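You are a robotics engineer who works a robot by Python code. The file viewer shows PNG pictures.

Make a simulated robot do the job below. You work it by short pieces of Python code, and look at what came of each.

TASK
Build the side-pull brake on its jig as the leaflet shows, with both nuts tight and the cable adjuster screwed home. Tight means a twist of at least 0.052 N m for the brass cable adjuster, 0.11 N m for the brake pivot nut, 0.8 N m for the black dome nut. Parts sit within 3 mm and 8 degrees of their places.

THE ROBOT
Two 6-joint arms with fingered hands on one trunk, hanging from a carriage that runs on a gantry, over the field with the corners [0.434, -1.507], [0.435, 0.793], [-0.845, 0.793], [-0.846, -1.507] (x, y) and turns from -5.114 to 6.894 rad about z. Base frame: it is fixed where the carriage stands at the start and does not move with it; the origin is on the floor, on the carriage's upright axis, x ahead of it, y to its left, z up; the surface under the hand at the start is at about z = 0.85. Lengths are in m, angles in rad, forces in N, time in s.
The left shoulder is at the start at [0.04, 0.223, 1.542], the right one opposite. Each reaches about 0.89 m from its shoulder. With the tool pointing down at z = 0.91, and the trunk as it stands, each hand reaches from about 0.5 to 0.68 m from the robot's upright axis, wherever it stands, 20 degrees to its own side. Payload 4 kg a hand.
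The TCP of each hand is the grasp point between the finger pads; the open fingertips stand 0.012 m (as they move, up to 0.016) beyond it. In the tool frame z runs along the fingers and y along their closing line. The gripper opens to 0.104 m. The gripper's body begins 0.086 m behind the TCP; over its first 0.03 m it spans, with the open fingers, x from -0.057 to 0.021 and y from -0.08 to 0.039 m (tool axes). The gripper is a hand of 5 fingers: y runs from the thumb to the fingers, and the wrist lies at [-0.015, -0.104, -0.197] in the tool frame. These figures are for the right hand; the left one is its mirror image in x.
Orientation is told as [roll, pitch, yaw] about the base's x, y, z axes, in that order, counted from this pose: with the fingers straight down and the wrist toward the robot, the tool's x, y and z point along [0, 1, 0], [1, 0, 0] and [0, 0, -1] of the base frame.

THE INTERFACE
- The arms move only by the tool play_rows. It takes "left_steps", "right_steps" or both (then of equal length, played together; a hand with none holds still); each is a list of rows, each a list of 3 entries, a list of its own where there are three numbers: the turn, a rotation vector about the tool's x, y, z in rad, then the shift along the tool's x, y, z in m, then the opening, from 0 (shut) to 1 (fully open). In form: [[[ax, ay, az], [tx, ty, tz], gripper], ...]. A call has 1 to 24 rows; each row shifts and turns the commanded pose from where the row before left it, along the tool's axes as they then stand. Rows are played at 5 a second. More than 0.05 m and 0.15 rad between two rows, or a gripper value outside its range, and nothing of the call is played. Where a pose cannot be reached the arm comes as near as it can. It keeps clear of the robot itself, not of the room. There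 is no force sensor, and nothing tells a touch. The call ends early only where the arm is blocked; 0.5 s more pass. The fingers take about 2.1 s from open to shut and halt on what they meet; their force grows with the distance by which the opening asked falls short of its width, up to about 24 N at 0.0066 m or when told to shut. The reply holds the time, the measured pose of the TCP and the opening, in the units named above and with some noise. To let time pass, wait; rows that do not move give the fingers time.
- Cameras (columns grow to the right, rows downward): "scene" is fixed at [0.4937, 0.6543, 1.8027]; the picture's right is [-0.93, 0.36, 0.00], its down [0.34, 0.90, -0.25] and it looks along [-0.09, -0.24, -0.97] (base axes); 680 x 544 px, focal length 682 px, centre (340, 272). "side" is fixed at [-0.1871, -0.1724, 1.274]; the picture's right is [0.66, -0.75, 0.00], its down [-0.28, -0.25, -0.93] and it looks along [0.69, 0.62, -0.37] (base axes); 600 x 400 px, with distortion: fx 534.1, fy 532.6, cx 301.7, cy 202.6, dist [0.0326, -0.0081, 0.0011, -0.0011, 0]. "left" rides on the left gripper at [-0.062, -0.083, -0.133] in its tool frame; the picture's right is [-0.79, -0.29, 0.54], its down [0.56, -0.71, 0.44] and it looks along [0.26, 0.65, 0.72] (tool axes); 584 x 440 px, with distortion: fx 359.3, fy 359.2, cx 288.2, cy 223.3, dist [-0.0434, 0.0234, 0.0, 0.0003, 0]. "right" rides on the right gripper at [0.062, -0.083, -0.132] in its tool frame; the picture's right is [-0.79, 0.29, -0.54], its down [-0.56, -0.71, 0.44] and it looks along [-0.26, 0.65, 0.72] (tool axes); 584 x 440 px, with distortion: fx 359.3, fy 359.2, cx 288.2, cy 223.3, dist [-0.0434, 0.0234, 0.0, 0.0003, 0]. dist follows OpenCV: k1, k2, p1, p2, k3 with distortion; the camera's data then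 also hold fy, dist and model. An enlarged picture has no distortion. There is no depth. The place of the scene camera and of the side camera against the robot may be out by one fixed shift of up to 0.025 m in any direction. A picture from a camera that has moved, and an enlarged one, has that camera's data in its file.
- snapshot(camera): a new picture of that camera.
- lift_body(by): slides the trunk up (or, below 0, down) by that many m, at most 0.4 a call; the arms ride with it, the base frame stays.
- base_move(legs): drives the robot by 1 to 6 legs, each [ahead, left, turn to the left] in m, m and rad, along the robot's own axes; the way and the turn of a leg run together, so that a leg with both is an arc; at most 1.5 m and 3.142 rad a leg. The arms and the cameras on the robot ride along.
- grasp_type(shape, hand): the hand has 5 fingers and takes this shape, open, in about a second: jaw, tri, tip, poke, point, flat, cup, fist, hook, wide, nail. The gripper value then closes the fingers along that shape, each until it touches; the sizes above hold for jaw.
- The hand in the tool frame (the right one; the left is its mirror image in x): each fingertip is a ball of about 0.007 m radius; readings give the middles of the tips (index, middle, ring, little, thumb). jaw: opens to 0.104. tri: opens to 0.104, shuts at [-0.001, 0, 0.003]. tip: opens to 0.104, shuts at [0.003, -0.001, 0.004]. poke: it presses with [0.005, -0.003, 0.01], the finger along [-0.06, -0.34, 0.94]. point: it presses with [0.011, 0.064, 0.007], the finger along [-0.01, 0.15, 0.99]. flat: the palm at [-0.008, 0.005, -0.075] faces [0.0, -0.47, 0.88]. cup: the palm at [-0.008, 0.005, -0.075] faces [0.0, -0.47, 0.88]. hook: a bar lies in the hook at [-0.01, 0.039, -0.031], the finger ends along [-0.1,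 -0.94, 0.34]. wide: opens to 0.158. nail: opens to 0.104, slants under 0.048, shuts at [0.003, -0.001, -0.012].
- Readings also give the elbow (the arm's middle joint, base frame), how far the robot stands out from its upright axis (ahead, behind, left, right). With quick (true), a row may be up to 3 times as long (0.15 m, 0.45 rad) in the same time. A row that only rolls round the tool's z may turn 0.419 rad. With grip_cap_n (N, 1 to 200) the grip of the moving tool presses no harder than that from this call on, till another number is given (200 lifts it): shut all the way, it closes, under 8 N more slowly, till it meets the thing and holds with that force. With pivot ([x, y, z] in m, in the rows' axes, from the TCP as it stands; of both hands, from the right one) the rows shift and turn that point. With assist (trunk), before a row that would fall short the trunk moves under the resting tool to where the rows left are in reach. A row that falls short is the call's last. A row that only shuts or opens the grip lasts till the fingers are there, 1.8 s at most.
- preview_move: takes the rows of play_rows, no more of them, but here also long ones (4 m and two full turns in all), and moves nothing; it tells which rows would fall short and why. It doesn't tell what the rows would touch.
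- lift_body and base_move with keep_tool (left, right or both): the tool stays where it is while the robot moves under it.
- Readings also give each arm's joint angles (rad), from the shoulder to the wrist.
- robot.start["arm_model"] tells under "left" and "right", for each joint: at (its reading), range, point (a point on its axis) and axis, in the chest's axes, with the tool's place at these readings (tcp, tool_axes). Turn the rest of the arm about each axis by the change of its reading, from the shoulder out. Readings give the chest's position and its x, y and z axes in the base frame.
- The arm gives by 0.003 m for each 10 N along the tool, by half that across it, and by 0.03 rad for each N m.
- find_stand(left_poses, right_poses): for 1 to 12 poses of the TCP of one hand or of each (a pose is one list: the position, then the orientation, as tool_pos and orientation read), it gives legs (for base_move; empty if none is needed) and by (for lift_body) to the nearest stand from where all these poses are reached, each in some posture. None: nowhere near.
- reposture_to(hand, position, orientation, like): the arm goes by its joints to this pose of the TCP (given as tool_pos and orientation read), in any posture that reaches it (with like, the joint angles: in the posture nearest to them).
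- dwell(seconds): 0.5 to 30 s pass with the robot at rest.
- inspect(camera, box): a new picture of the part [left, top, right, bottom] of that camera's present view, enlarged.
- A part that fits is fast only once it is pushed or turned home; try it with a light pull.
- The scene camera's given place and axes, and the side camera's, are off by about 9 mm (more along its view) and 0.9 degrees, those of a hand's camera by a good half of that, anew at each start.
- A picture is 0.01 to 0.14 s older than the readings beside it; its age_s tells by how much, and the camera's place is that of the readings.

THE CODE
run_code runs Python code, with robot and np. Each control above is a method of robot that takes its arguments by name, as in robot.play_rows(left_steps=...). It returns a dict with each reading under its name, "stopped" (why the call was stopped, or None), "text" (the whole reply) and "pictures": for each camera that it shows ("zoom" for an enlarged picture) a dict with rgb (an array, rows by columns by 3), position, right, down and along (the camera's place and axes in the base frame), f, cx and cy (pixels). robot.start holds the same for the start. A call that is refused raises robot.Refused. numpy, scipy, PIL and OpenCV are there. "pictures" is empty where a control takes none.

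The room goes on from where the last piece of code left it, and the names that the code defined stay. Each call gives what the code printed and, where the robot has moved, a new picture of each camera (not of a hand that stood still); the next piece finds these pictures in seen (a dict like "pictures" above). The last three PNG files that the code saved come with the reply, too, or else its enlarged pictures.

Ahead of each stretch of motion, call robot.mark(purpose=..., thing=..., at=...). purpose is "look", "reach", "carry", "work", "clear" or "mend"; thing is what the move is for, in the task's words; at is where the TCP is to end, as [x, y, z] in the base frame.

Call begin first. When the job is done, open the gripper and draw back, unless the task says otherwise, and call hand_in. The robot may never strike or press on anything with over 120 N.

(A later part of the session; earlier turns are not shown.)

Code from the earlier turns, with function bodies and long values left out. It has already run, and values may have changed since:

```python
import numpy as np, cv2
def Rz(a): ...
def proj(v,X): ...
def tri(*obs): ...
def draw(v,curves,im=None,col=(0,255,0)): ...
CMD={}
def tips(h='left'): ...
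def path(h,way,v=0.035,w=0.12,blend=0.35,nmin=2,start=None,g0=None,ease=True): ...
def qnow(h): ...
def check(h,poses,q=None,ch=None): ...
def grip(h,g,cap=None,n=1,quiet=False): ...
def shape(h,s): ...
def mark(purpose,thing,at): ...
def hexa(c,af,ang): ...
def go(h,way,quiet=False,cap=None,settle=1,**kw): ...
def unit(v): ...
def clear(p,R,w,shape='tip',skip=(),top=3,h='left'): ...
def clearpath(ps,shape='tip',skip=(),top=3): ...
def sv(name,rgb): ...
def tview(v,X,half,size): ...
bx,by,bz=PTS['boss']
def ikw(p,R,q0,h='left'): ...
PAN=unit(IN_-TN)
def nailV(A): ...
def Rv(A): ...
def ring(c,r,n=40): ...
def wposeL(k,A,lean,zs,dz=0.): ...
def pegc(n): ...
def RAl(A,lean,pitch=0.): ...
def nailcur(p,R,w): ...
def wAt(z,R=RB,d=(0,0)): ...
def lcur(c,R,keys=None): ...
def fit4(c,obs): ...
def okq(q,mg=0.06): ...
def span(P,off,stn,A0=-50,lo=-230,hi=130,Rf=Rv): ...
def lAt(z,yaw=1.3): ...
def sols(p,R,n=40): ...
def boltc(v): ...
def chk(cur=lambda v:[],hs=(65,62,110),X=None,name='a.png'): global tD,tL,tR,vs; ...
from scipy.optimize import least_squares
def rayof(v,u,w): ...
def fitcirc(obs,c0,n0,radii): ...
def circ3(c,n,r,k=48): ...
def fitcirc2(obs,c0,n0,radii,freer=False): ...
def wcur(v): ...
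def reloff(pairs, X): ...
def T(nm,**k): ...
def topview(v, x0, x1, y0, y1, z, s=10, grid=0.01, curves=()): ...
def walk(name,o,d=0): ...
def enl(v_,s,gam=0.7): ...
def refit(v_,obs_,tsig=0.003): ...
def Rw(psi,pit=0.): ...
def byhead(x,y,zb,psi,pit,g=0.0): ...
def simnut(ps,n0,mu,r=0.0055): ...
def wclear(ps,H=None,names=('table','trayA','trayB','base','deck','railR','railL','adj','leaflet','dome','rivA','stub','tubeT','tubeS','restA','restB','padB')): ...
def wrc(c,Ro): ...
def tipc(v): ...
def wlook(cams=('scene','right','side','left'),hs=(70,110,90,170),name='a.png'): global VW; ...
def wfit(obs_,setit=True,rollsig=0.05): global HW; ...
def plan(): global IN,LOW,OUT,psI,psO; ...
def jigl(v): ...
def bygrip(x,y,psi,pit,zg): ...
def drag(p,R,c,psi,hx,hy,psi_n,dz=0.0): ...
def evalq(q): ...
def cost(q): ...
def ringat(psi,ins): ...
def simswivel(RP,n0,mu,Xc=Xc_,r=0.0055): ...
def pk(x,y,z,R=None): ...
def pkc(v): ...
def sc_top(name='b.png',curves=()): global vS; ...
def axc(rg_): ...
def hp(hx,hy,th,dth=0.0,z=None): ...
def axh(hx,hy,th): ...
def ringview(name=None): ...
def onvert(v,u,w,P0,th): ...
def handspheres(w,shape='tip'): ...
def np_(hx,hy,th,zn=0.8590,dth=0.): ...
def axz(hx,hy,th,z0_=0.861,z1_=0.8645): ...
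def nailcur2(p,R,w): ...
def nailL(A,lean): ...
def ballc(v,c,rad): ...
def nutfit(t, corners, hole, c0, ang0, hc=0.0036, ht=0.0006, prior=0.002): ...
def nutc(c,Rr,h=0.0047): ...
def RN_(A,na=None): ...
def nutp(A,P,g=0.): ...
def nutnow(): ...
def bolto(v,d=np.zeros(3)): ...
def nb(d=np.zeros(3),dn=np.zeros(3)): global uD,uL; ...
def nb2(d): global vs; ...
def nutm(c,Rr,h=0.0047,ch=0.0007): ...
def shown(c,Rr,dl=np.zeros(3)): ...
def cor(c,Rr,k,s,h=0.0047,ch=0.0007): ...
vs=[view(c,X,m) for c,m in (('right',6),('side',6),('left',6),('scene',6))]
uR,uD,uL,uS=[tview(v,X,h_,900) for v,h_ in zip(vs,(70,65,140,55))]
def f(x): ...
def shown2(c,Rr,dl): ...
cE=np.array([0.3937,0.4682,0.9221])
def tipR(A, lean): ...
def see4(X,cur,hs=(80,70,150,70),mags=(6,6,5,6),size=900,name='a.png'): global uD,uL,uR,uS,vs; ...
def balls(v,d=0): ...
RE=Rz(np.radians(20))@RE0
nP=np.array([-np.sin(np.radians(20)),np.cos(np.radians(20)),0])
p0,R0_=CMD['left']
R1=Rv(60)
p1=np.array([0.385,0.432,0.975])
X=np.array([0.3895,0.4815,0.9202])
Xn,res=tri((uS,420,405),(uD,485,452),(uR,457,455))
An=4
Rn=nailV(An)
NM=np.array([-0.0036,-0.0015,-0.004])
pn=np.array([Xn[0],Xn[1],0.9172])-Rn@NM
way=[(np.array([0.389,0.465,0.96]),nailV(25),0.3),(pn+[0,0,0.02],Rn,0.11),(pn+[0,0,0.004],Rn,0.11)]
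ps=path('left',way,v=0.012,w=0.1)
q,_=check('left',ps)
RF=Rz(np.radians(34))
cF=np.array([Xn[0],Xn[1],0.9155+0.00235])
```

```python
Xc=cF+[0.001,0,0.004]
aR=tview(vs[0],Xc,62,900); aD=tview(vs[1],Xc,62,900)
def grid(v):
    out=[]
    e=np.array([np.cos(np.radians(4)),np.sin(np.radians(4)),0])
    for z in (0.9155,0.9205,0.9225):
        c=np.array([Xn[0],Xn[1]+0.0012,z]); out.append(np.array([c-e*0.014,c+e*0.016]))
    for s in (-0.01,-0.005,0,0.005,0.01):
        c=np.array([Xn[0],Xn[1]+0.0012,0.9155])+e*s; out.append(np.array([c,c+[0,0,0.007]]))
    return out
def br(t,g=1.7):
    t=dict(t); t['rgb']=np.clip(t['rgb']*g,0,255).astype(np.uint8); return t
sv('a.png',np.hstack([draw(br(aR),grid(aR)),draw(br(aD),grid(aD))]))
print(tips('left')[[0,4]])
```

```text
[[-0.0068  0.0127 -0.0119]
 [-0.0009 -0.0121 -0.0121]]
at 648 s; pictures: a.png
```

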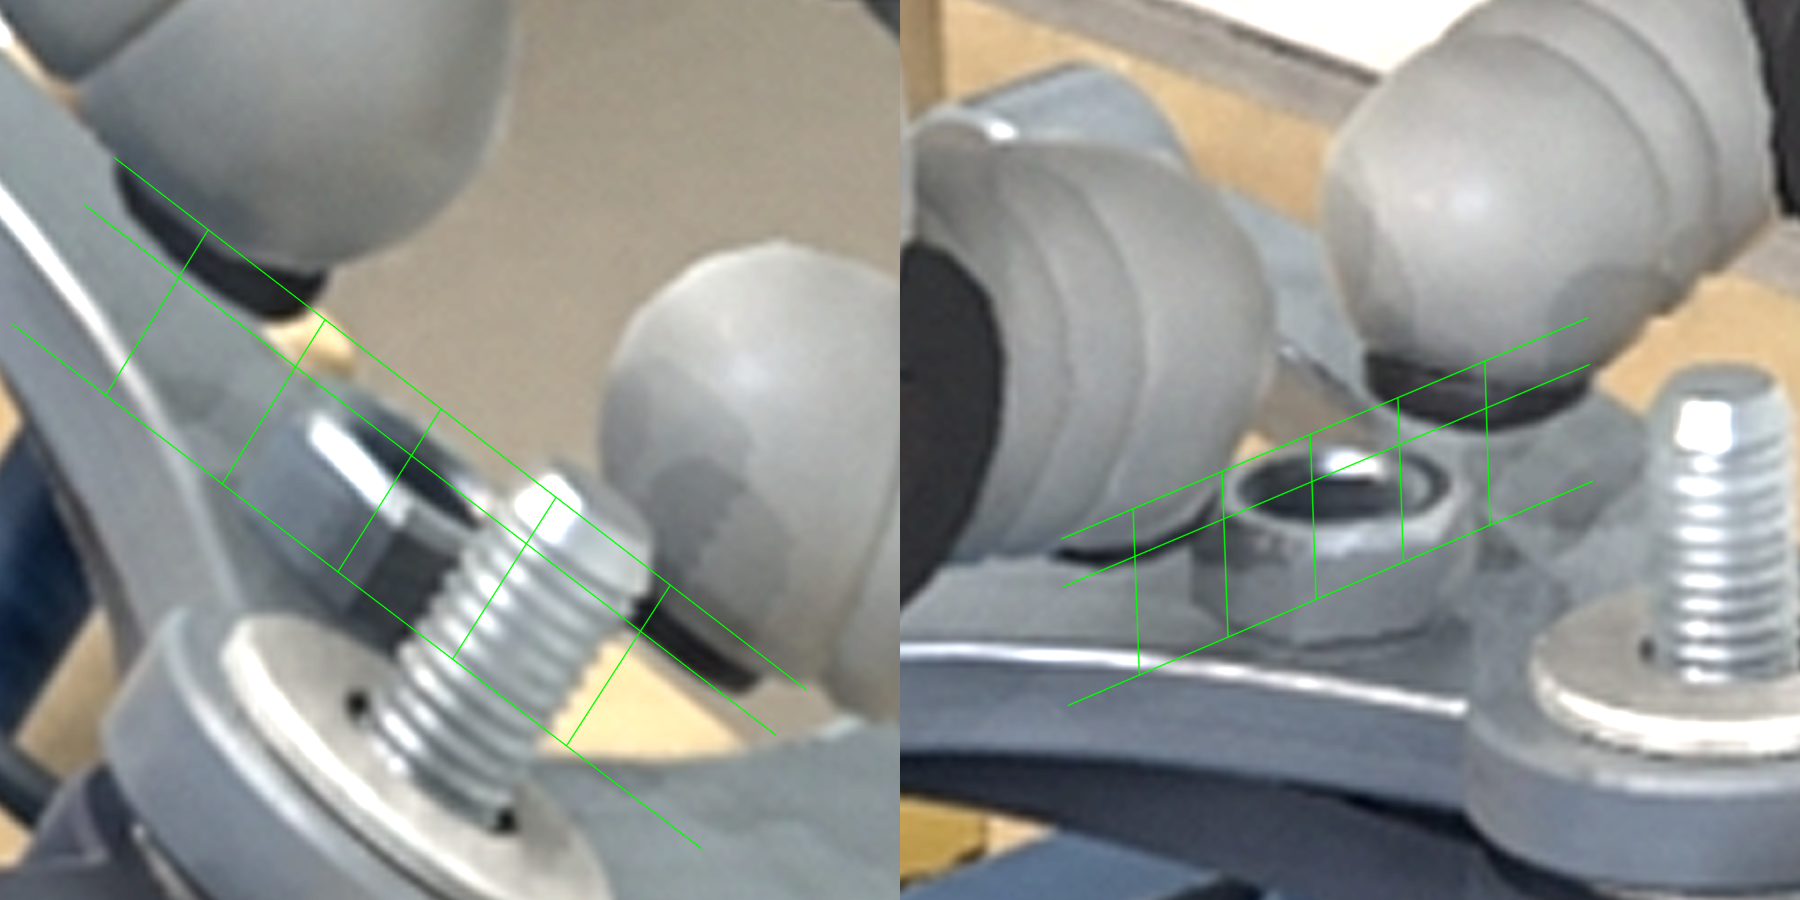

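```python
p0,_=CMD['left']
p1=p0+[0.0003,-0.0020,0]
r=go('left',[(p1,Rn,0.16)],v=0.003,settle=1)
p1=p1+[0,0,-0.0047]
r=go('left',[(p1,Rn,0.16)],v=0.003)
see4(cF+[0,0,0.002],lambda v:[],hs=(70,70,170,90))
def grid(v):
    out=[]
    e=np.array([np.cos(np.radians(4)),np.sin(np.radians(4)),0])
    for z in (0.9155,0.9205):
        c=np.array([Xn[0],Xn[1],z]); out.append(np.array([c-e*0.016,c+e*0.016]))
    for s in (-0.015,-0.01,-0.005,0,0.005,0.01,0.015):
        c=np.array([Xn[0],Xn[1],0.9155])+e*s; out.append(np.array([c,c+[0,0,0.005]]))
    return out
sv('a.png',np.vstack([np.hstack([draw(br(uR),grid(uR)),draw(br(uD),grid(uD))]),np.hstack([draw(uL,nutm(cF,RF)+balls(uL)),draw(uL,[])])]))
```

```text
left292 t 648.7 cmd [0.3907 0.4815 0.9172] rpy [ 0.1 -0.1 15. ] w 0.0164 | read-cmd [-1.8  1.4 -2. ] fk-cmd [-0.7  0.  -1.9] rot [ 2. -0.  4.] 
left293 t 649.8 cmd [0.3907 0.4815 0.9125] rpy [ 0.1 -0.1 15. ] w 0.0165 | read-cmd [-0.7  1.3 -3.2] fk-cmd [ 0.1  0.2 -1.6] rot [ 2. -1.  4.]
at 650 s; pictures: scene, left, side, a.png
```

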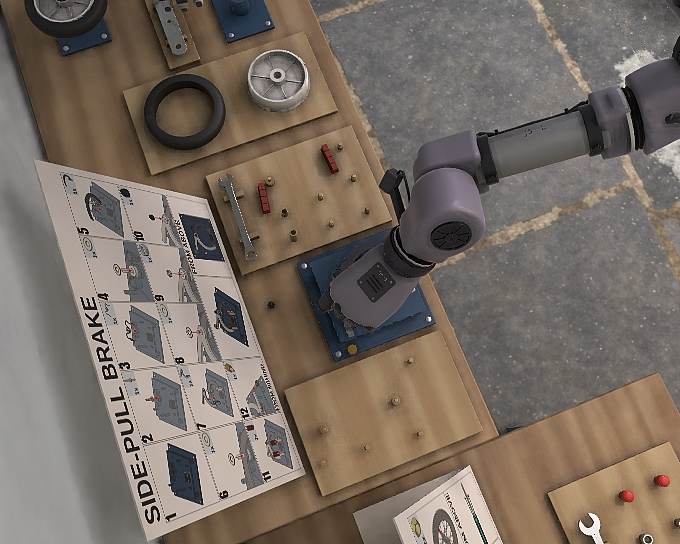

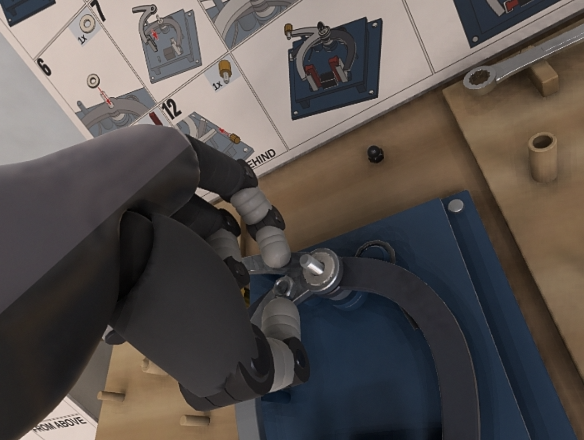

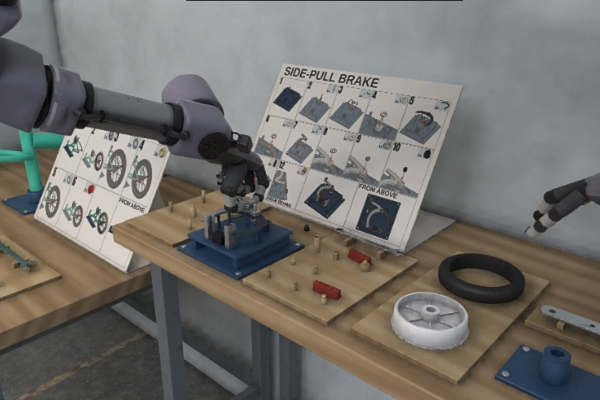

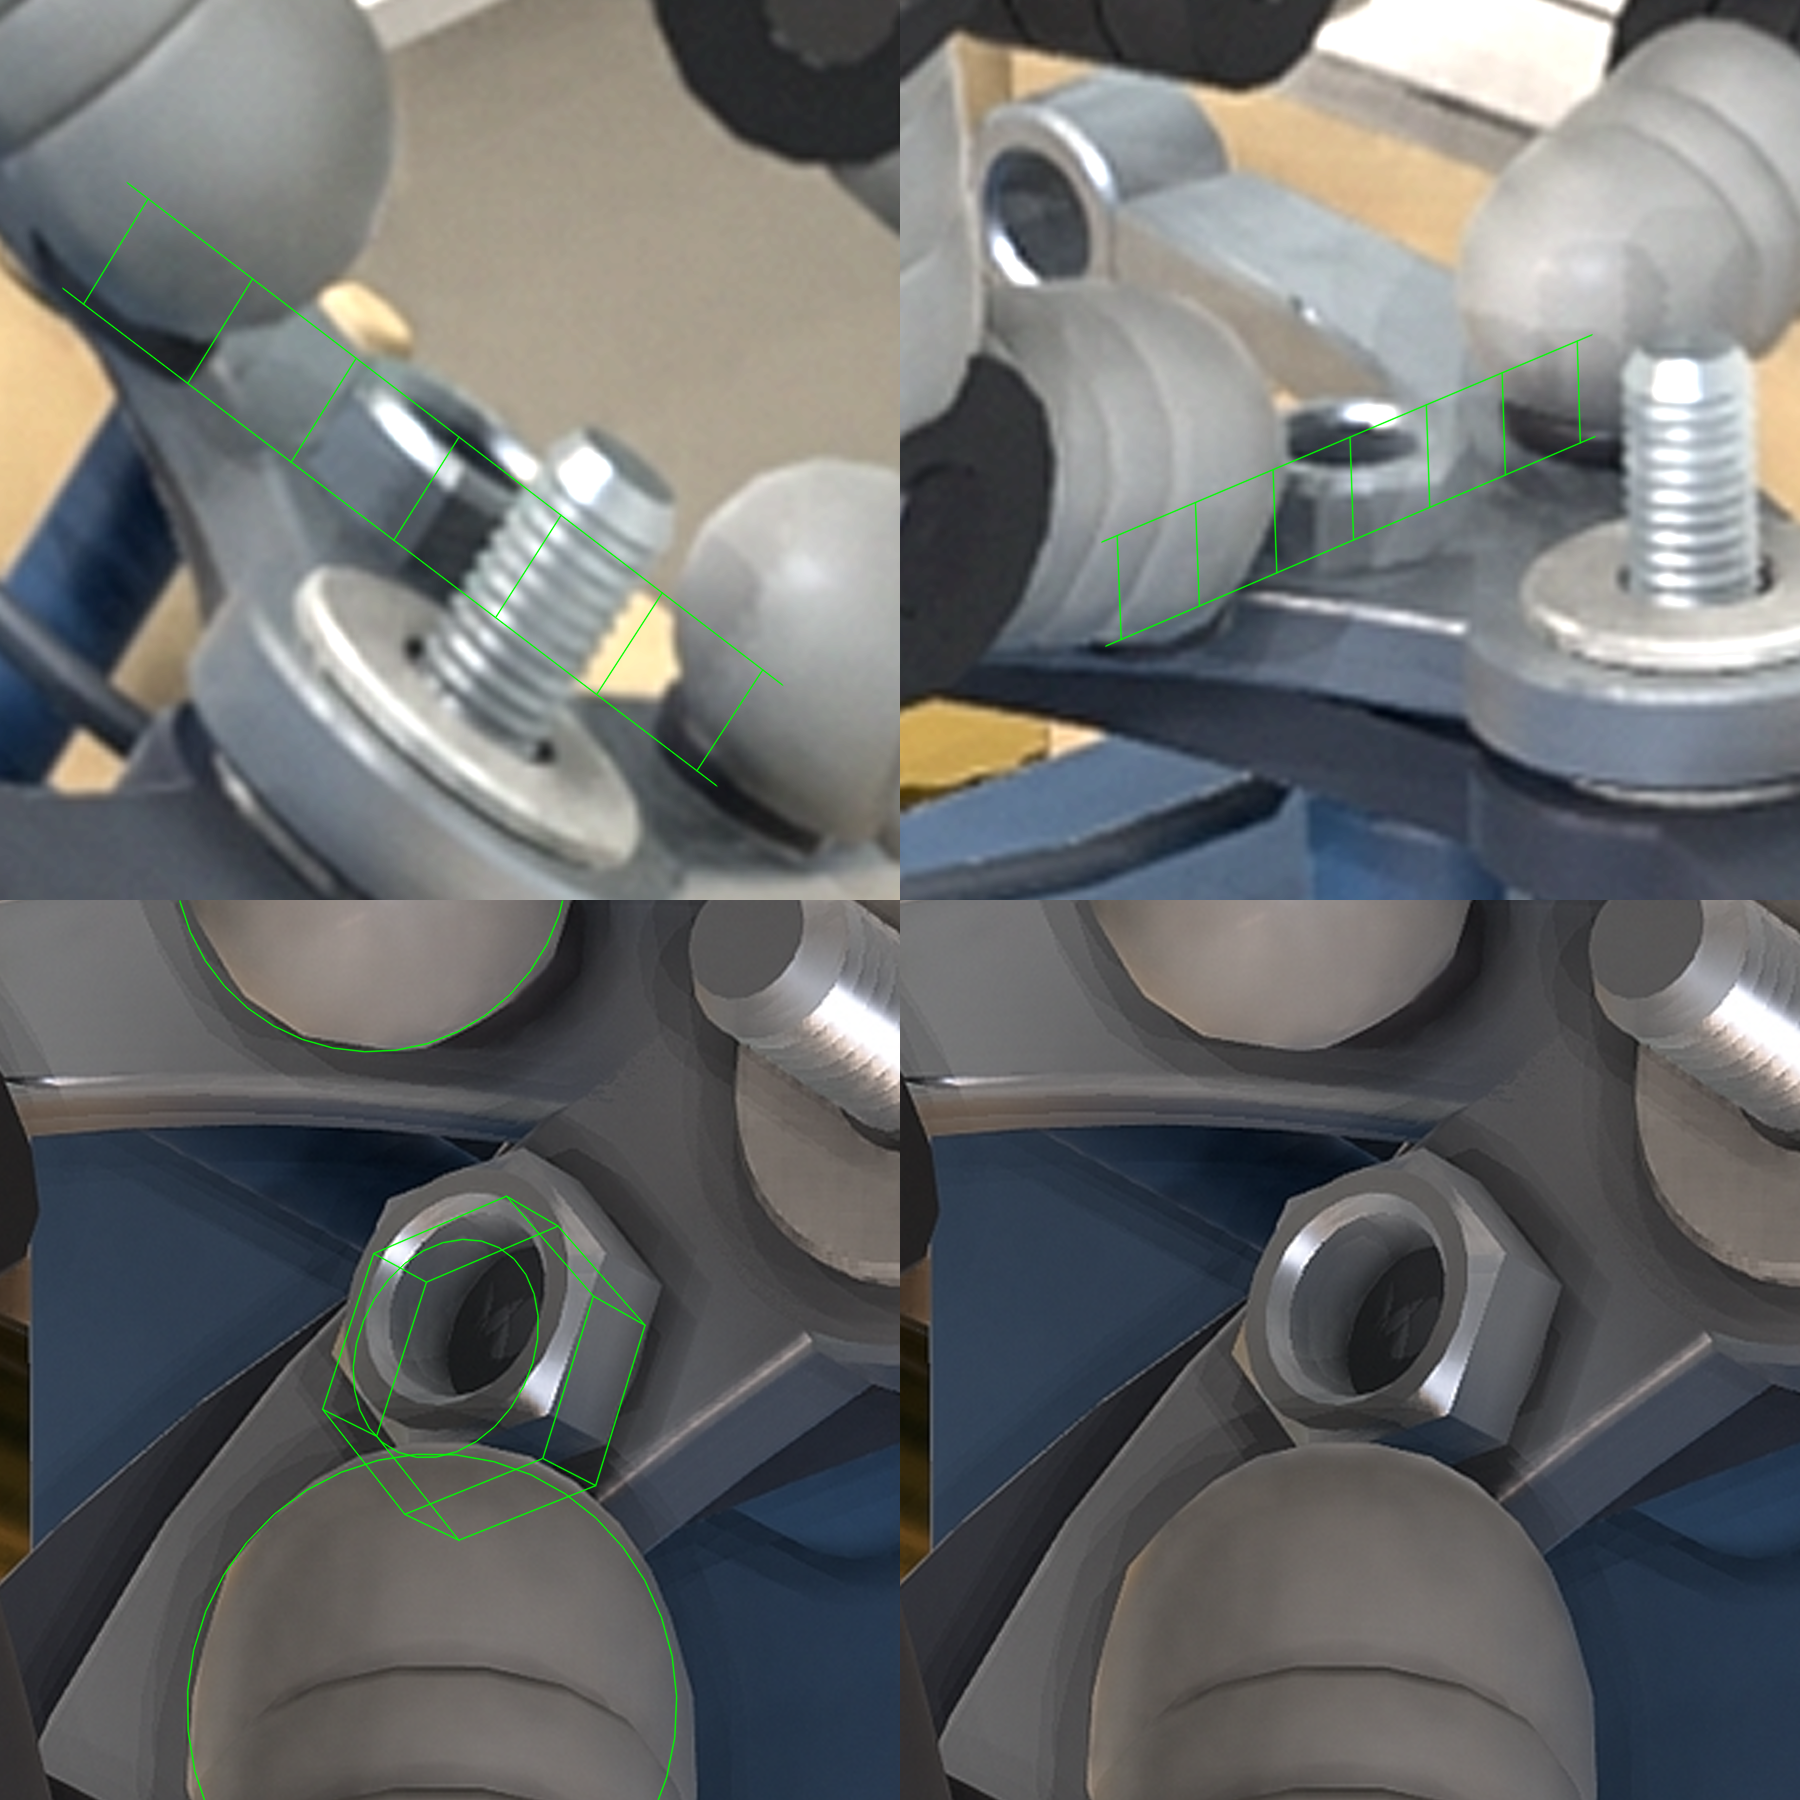

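```python
r=grip('left',0.0,cap=5,n=3)
print(tips('left')[[0,4]])
see4(cF+[0,0,0.002],lambda v:[],hs=(70,70,170,90))
sv('a.png',np.vstack([np.hstack([draw(br(uR),grid(uR)),draw(br(uD),grid(uD))]),np.hstack([draw(uL,nutm(cF,RF)+balls(uL)),draw(uL,[])])]))
```

```text
left294 t 651.5 cmd [0.3907 0.4815 0.9125] rpy [ 0.1 -0.1 15. ] w 0.0046 | read-cmd [-0.7  1.4 -2.9] fk-cmd [ 0.1  0.1 -1.6] rot [ 2. -1.  4.] 
[[-0.0079  0.0074 -0.0115]
 [-0.0003 -0.0112 -0.013 ]]
at 652 s; pictures: scene, left, side, a.png
```

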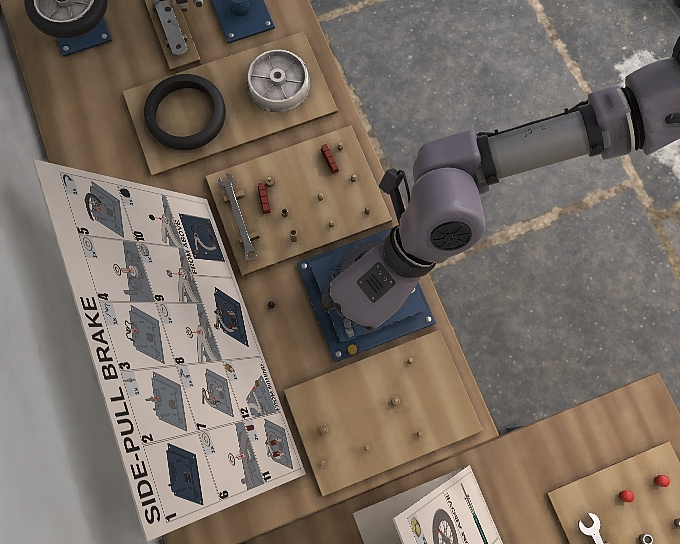

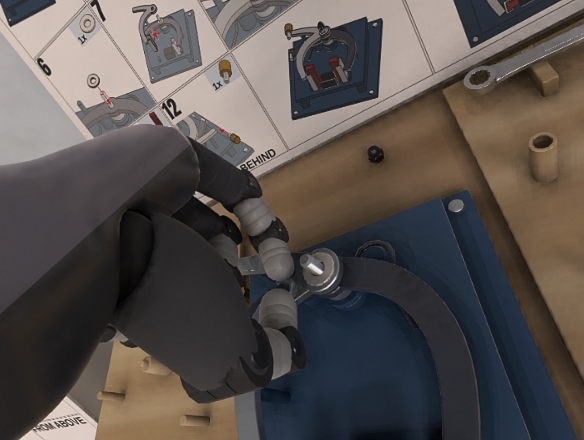

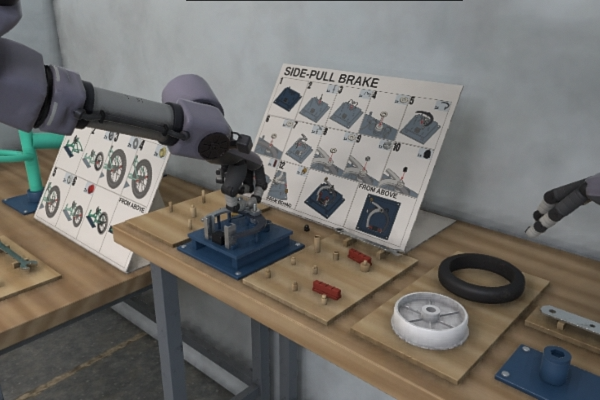

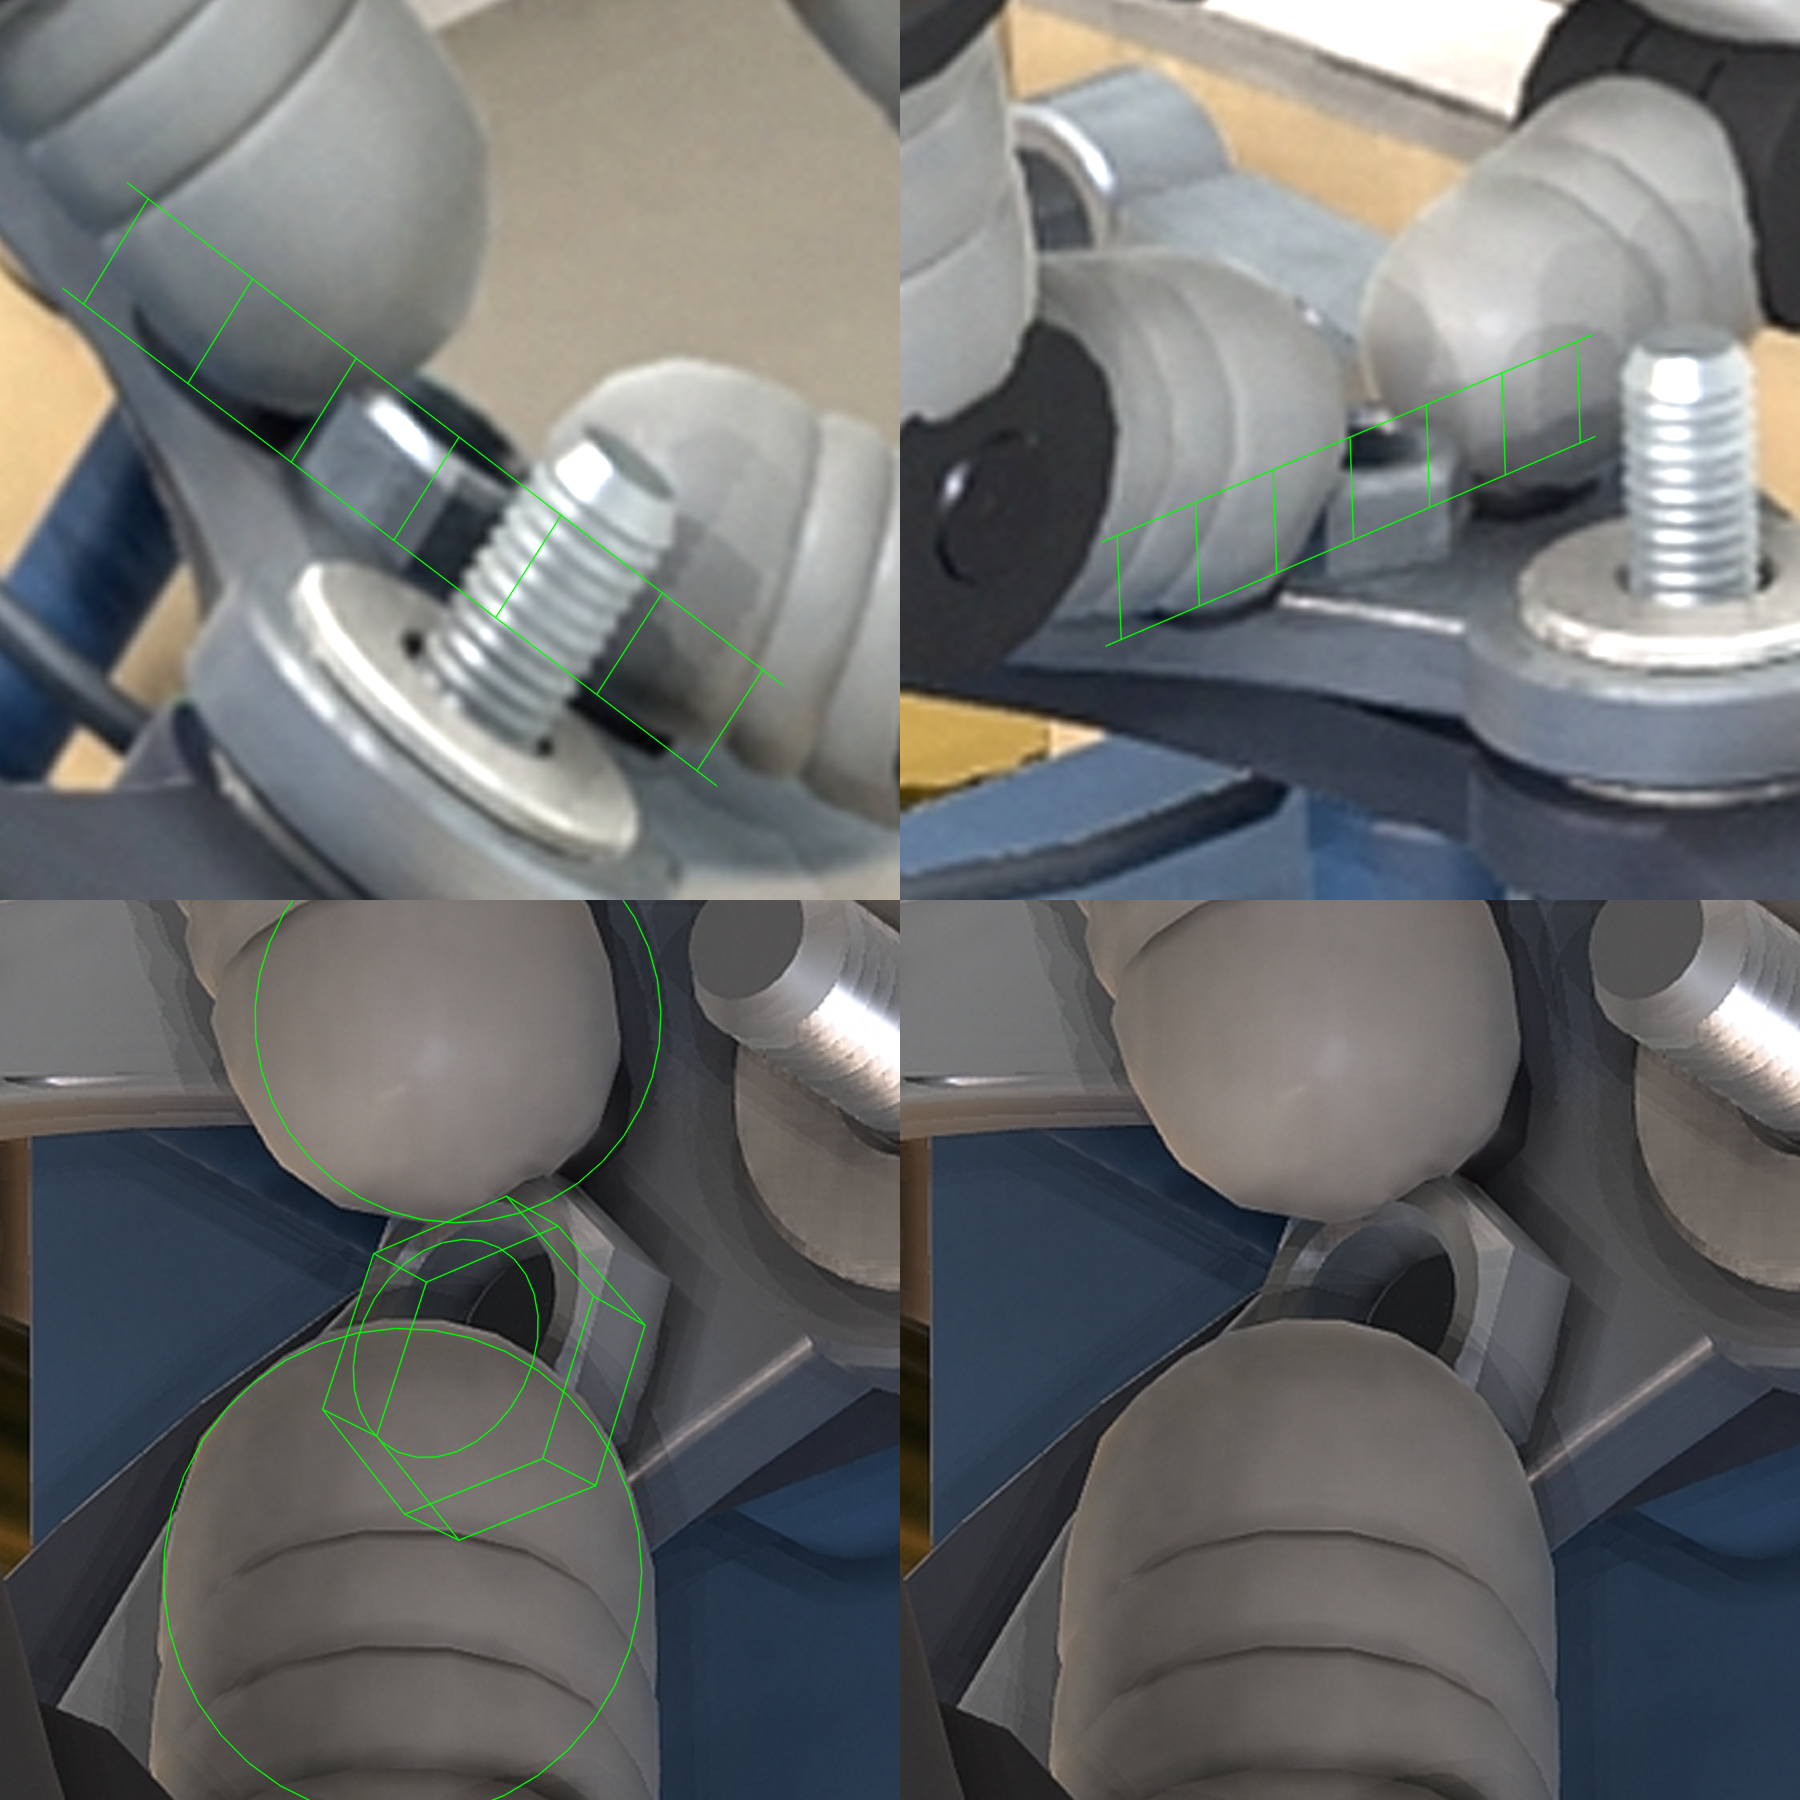

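```python
p0,_=CMD['left']
r=go('left',[(p0+[0,0,0.019],Rn,0.)],v=0.005)
Xc=cF+[0,0,0.019]
see4(Xc,lambda v:[],hs=(70,70,170,90))
def grid2(v,c0,A):
    out=[]
    e=np.array([np.cos(np.radians(A)),np.sin(np.radians(A)),0])
    for z in (-0.00235,0.00235):
        c=c0+[0,0,z]; out.append(np.array([c-e*0.016,c+e*0.016]))
    for s in (-0.015,-0.01,-0.005,0,0.005,0.01,0.015):
        c=c0+e*s; out.append(np.array([c-[0,0,0.00235],c+[0,0,0.00235]]))
    return out
sv('a.png',np.vstack([np.hstack([draw(br(uR),nutm(Xc,RF)),draw(br(uD),nutm(Xc,RF))]),np.hstack([draw(uL,nutm(Xc,RF)+balls(uL)),draw(br(uR),[])])]))
```

```text
left295 t 653.0 cmd [0.3907 0.4815 0.9315] rpy [ 0.1 -0.1 15. ] w 0.0046 | read-cmd [-1.2  0.7 -2.5] fk-cmd [-0.8  0.  -2.3] rot [ 2. -1.  4.]
at 653 s; pictures: scene, left, side, a.png
```

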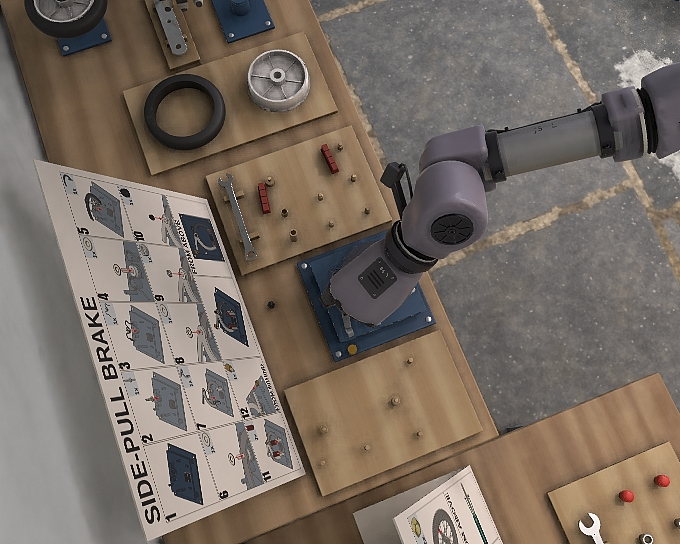

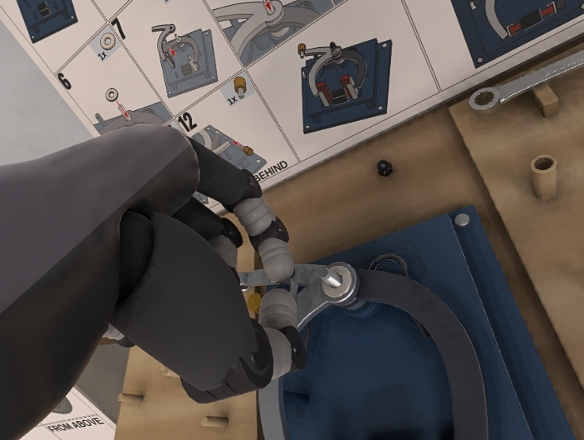

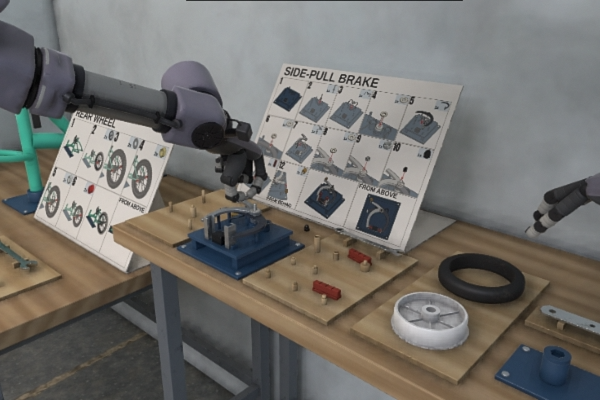

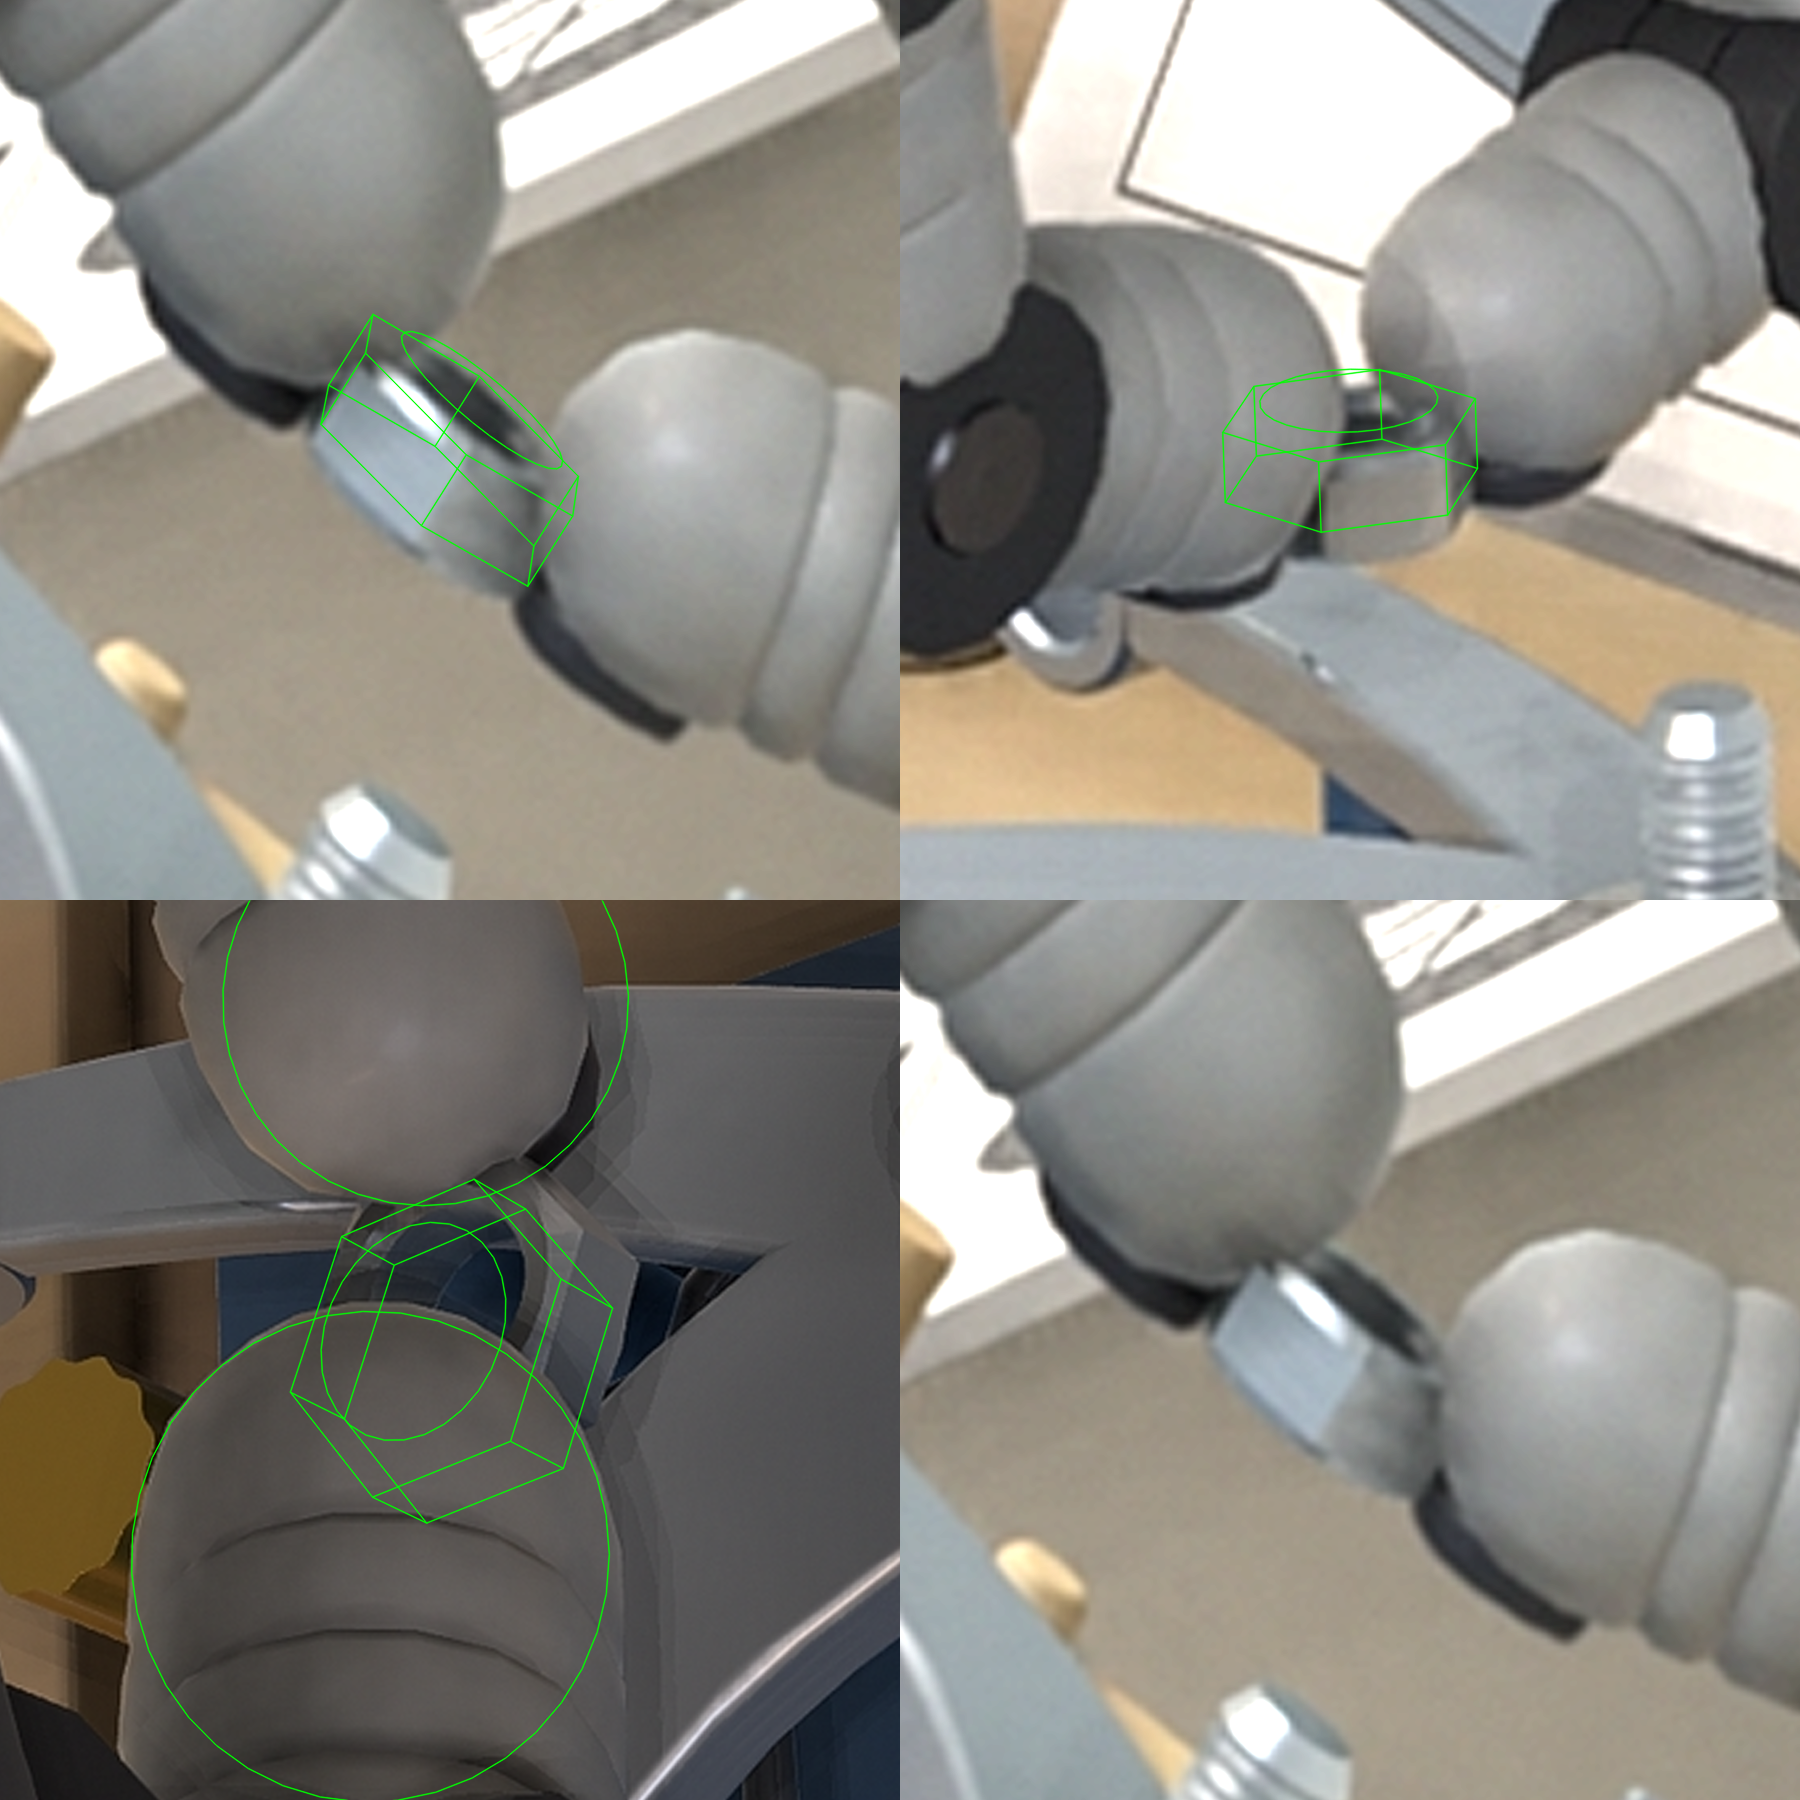

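```python
pr,Rr=CMD['left']
# left view: corner k (top, near side) seen at (582,1232-900), bottom (637,1262-900); top-far corner (525,1157-900)
for k in range(6): print(k,np.round(proj(uL,cor(Xc,RF,k,1))),np.round(proj(uL,cor(Xc,RF,k,-1))))
def f(x):
    c=Xc+[x[0],x[1],0.0008]; R_=RF@Rz(x[2])
    return np.r_[np.array(proj(uL,cor(c,R_,4,1)))-[582,332],np.array(proj(uL,cor(c,R_,4,-1)))-[637,362],np.array(proj(uL,cor(c,R_,5,1)))-[523,257],np.array(proj(uL,cor(c,R_,3,-1)))-[595,525]]
s=least_squares(f,np.zeros(3),x_scale=[.001,.001,.05]); print(s.fun.round(),s.x)
cC=Xc+[s.x[0],s.x[1],0.0008]; RC=RF@Rz(s.x[2])
print('tool',Rr.T@(cC+[0,0,0.00235]-pr))
sv('a.png',draw(uL,nutm(cC,RC)))
```

```text
0 [341. 336.] [394. 365.]
1 [290. 492.] [344. 519.]
2 [372. 597.] [426. 623.]
3 [510. 541.] [563. 568.]
4 [561. 379.] [612. 408.]
5 [474. 279.] [525. 309.]
[ 11.   6.   7.   6. -19. -18.   0.   4.] [ 0.0006 -0.0019  0.0041]
tool [-0.0036 -0.0012 -0.0085]
at 653 s; pictures: a.png
```

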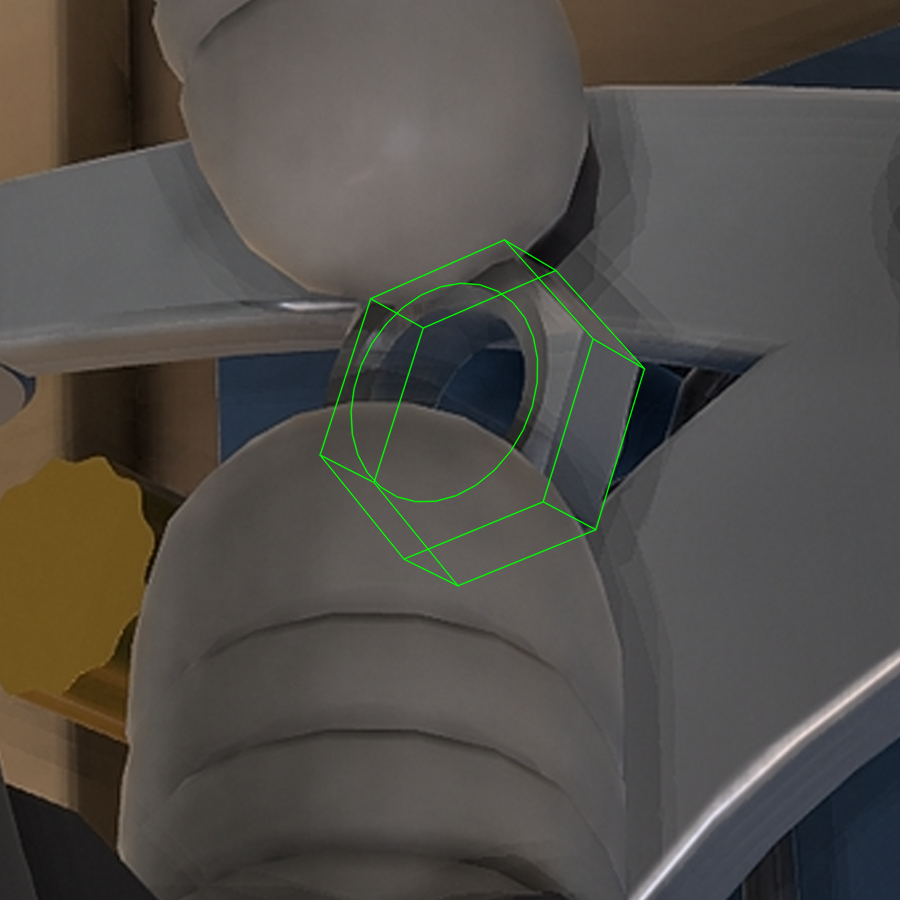

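```python
NT=np.array([-0.0033,-0.0012,-0.0086]); NA=np.array([0,0,-1.])
def RN_(A): return nailV(A)
BT=np.array([bx+0.0002,by+0.0002,0.9277])
OFF=np.array([0.0006,-0.0018,0.0014])
mark('carry','pivot nut',nutp(105,BT+OFF+[0,0,0.0047])[0])
way=[nutp(45,[0.394,0.472,0.944]),nutp(95,BT+OFF+[0,0.001,0.013]),nutp(105,BT+OFF+[0,0,0.0047+0.0025])]
r=go('left',way,v=0.008,w=0.13)
def nutnow(): 
    pr,Rr=CMD['left']; z=Rr@NA; x=unit(np.cross(Rr@unit(PAN),z)); return pr+Rr@NT,np.c_[x,np.cross(z,x),z]
nb2(-OFF)
```

```text
left296 t 656.7 cmd [0.392  0.4604 0.9277] rpy [ -0.2   0.1 115.8] w 0.0045 | read-cmd [-0.9  2.1 -1.3] fk-cmd [-0.3 -0.3 -1.1] rot [-0. -4.  1.]
at 657 s; pictures: scene, left, side, b.png
```

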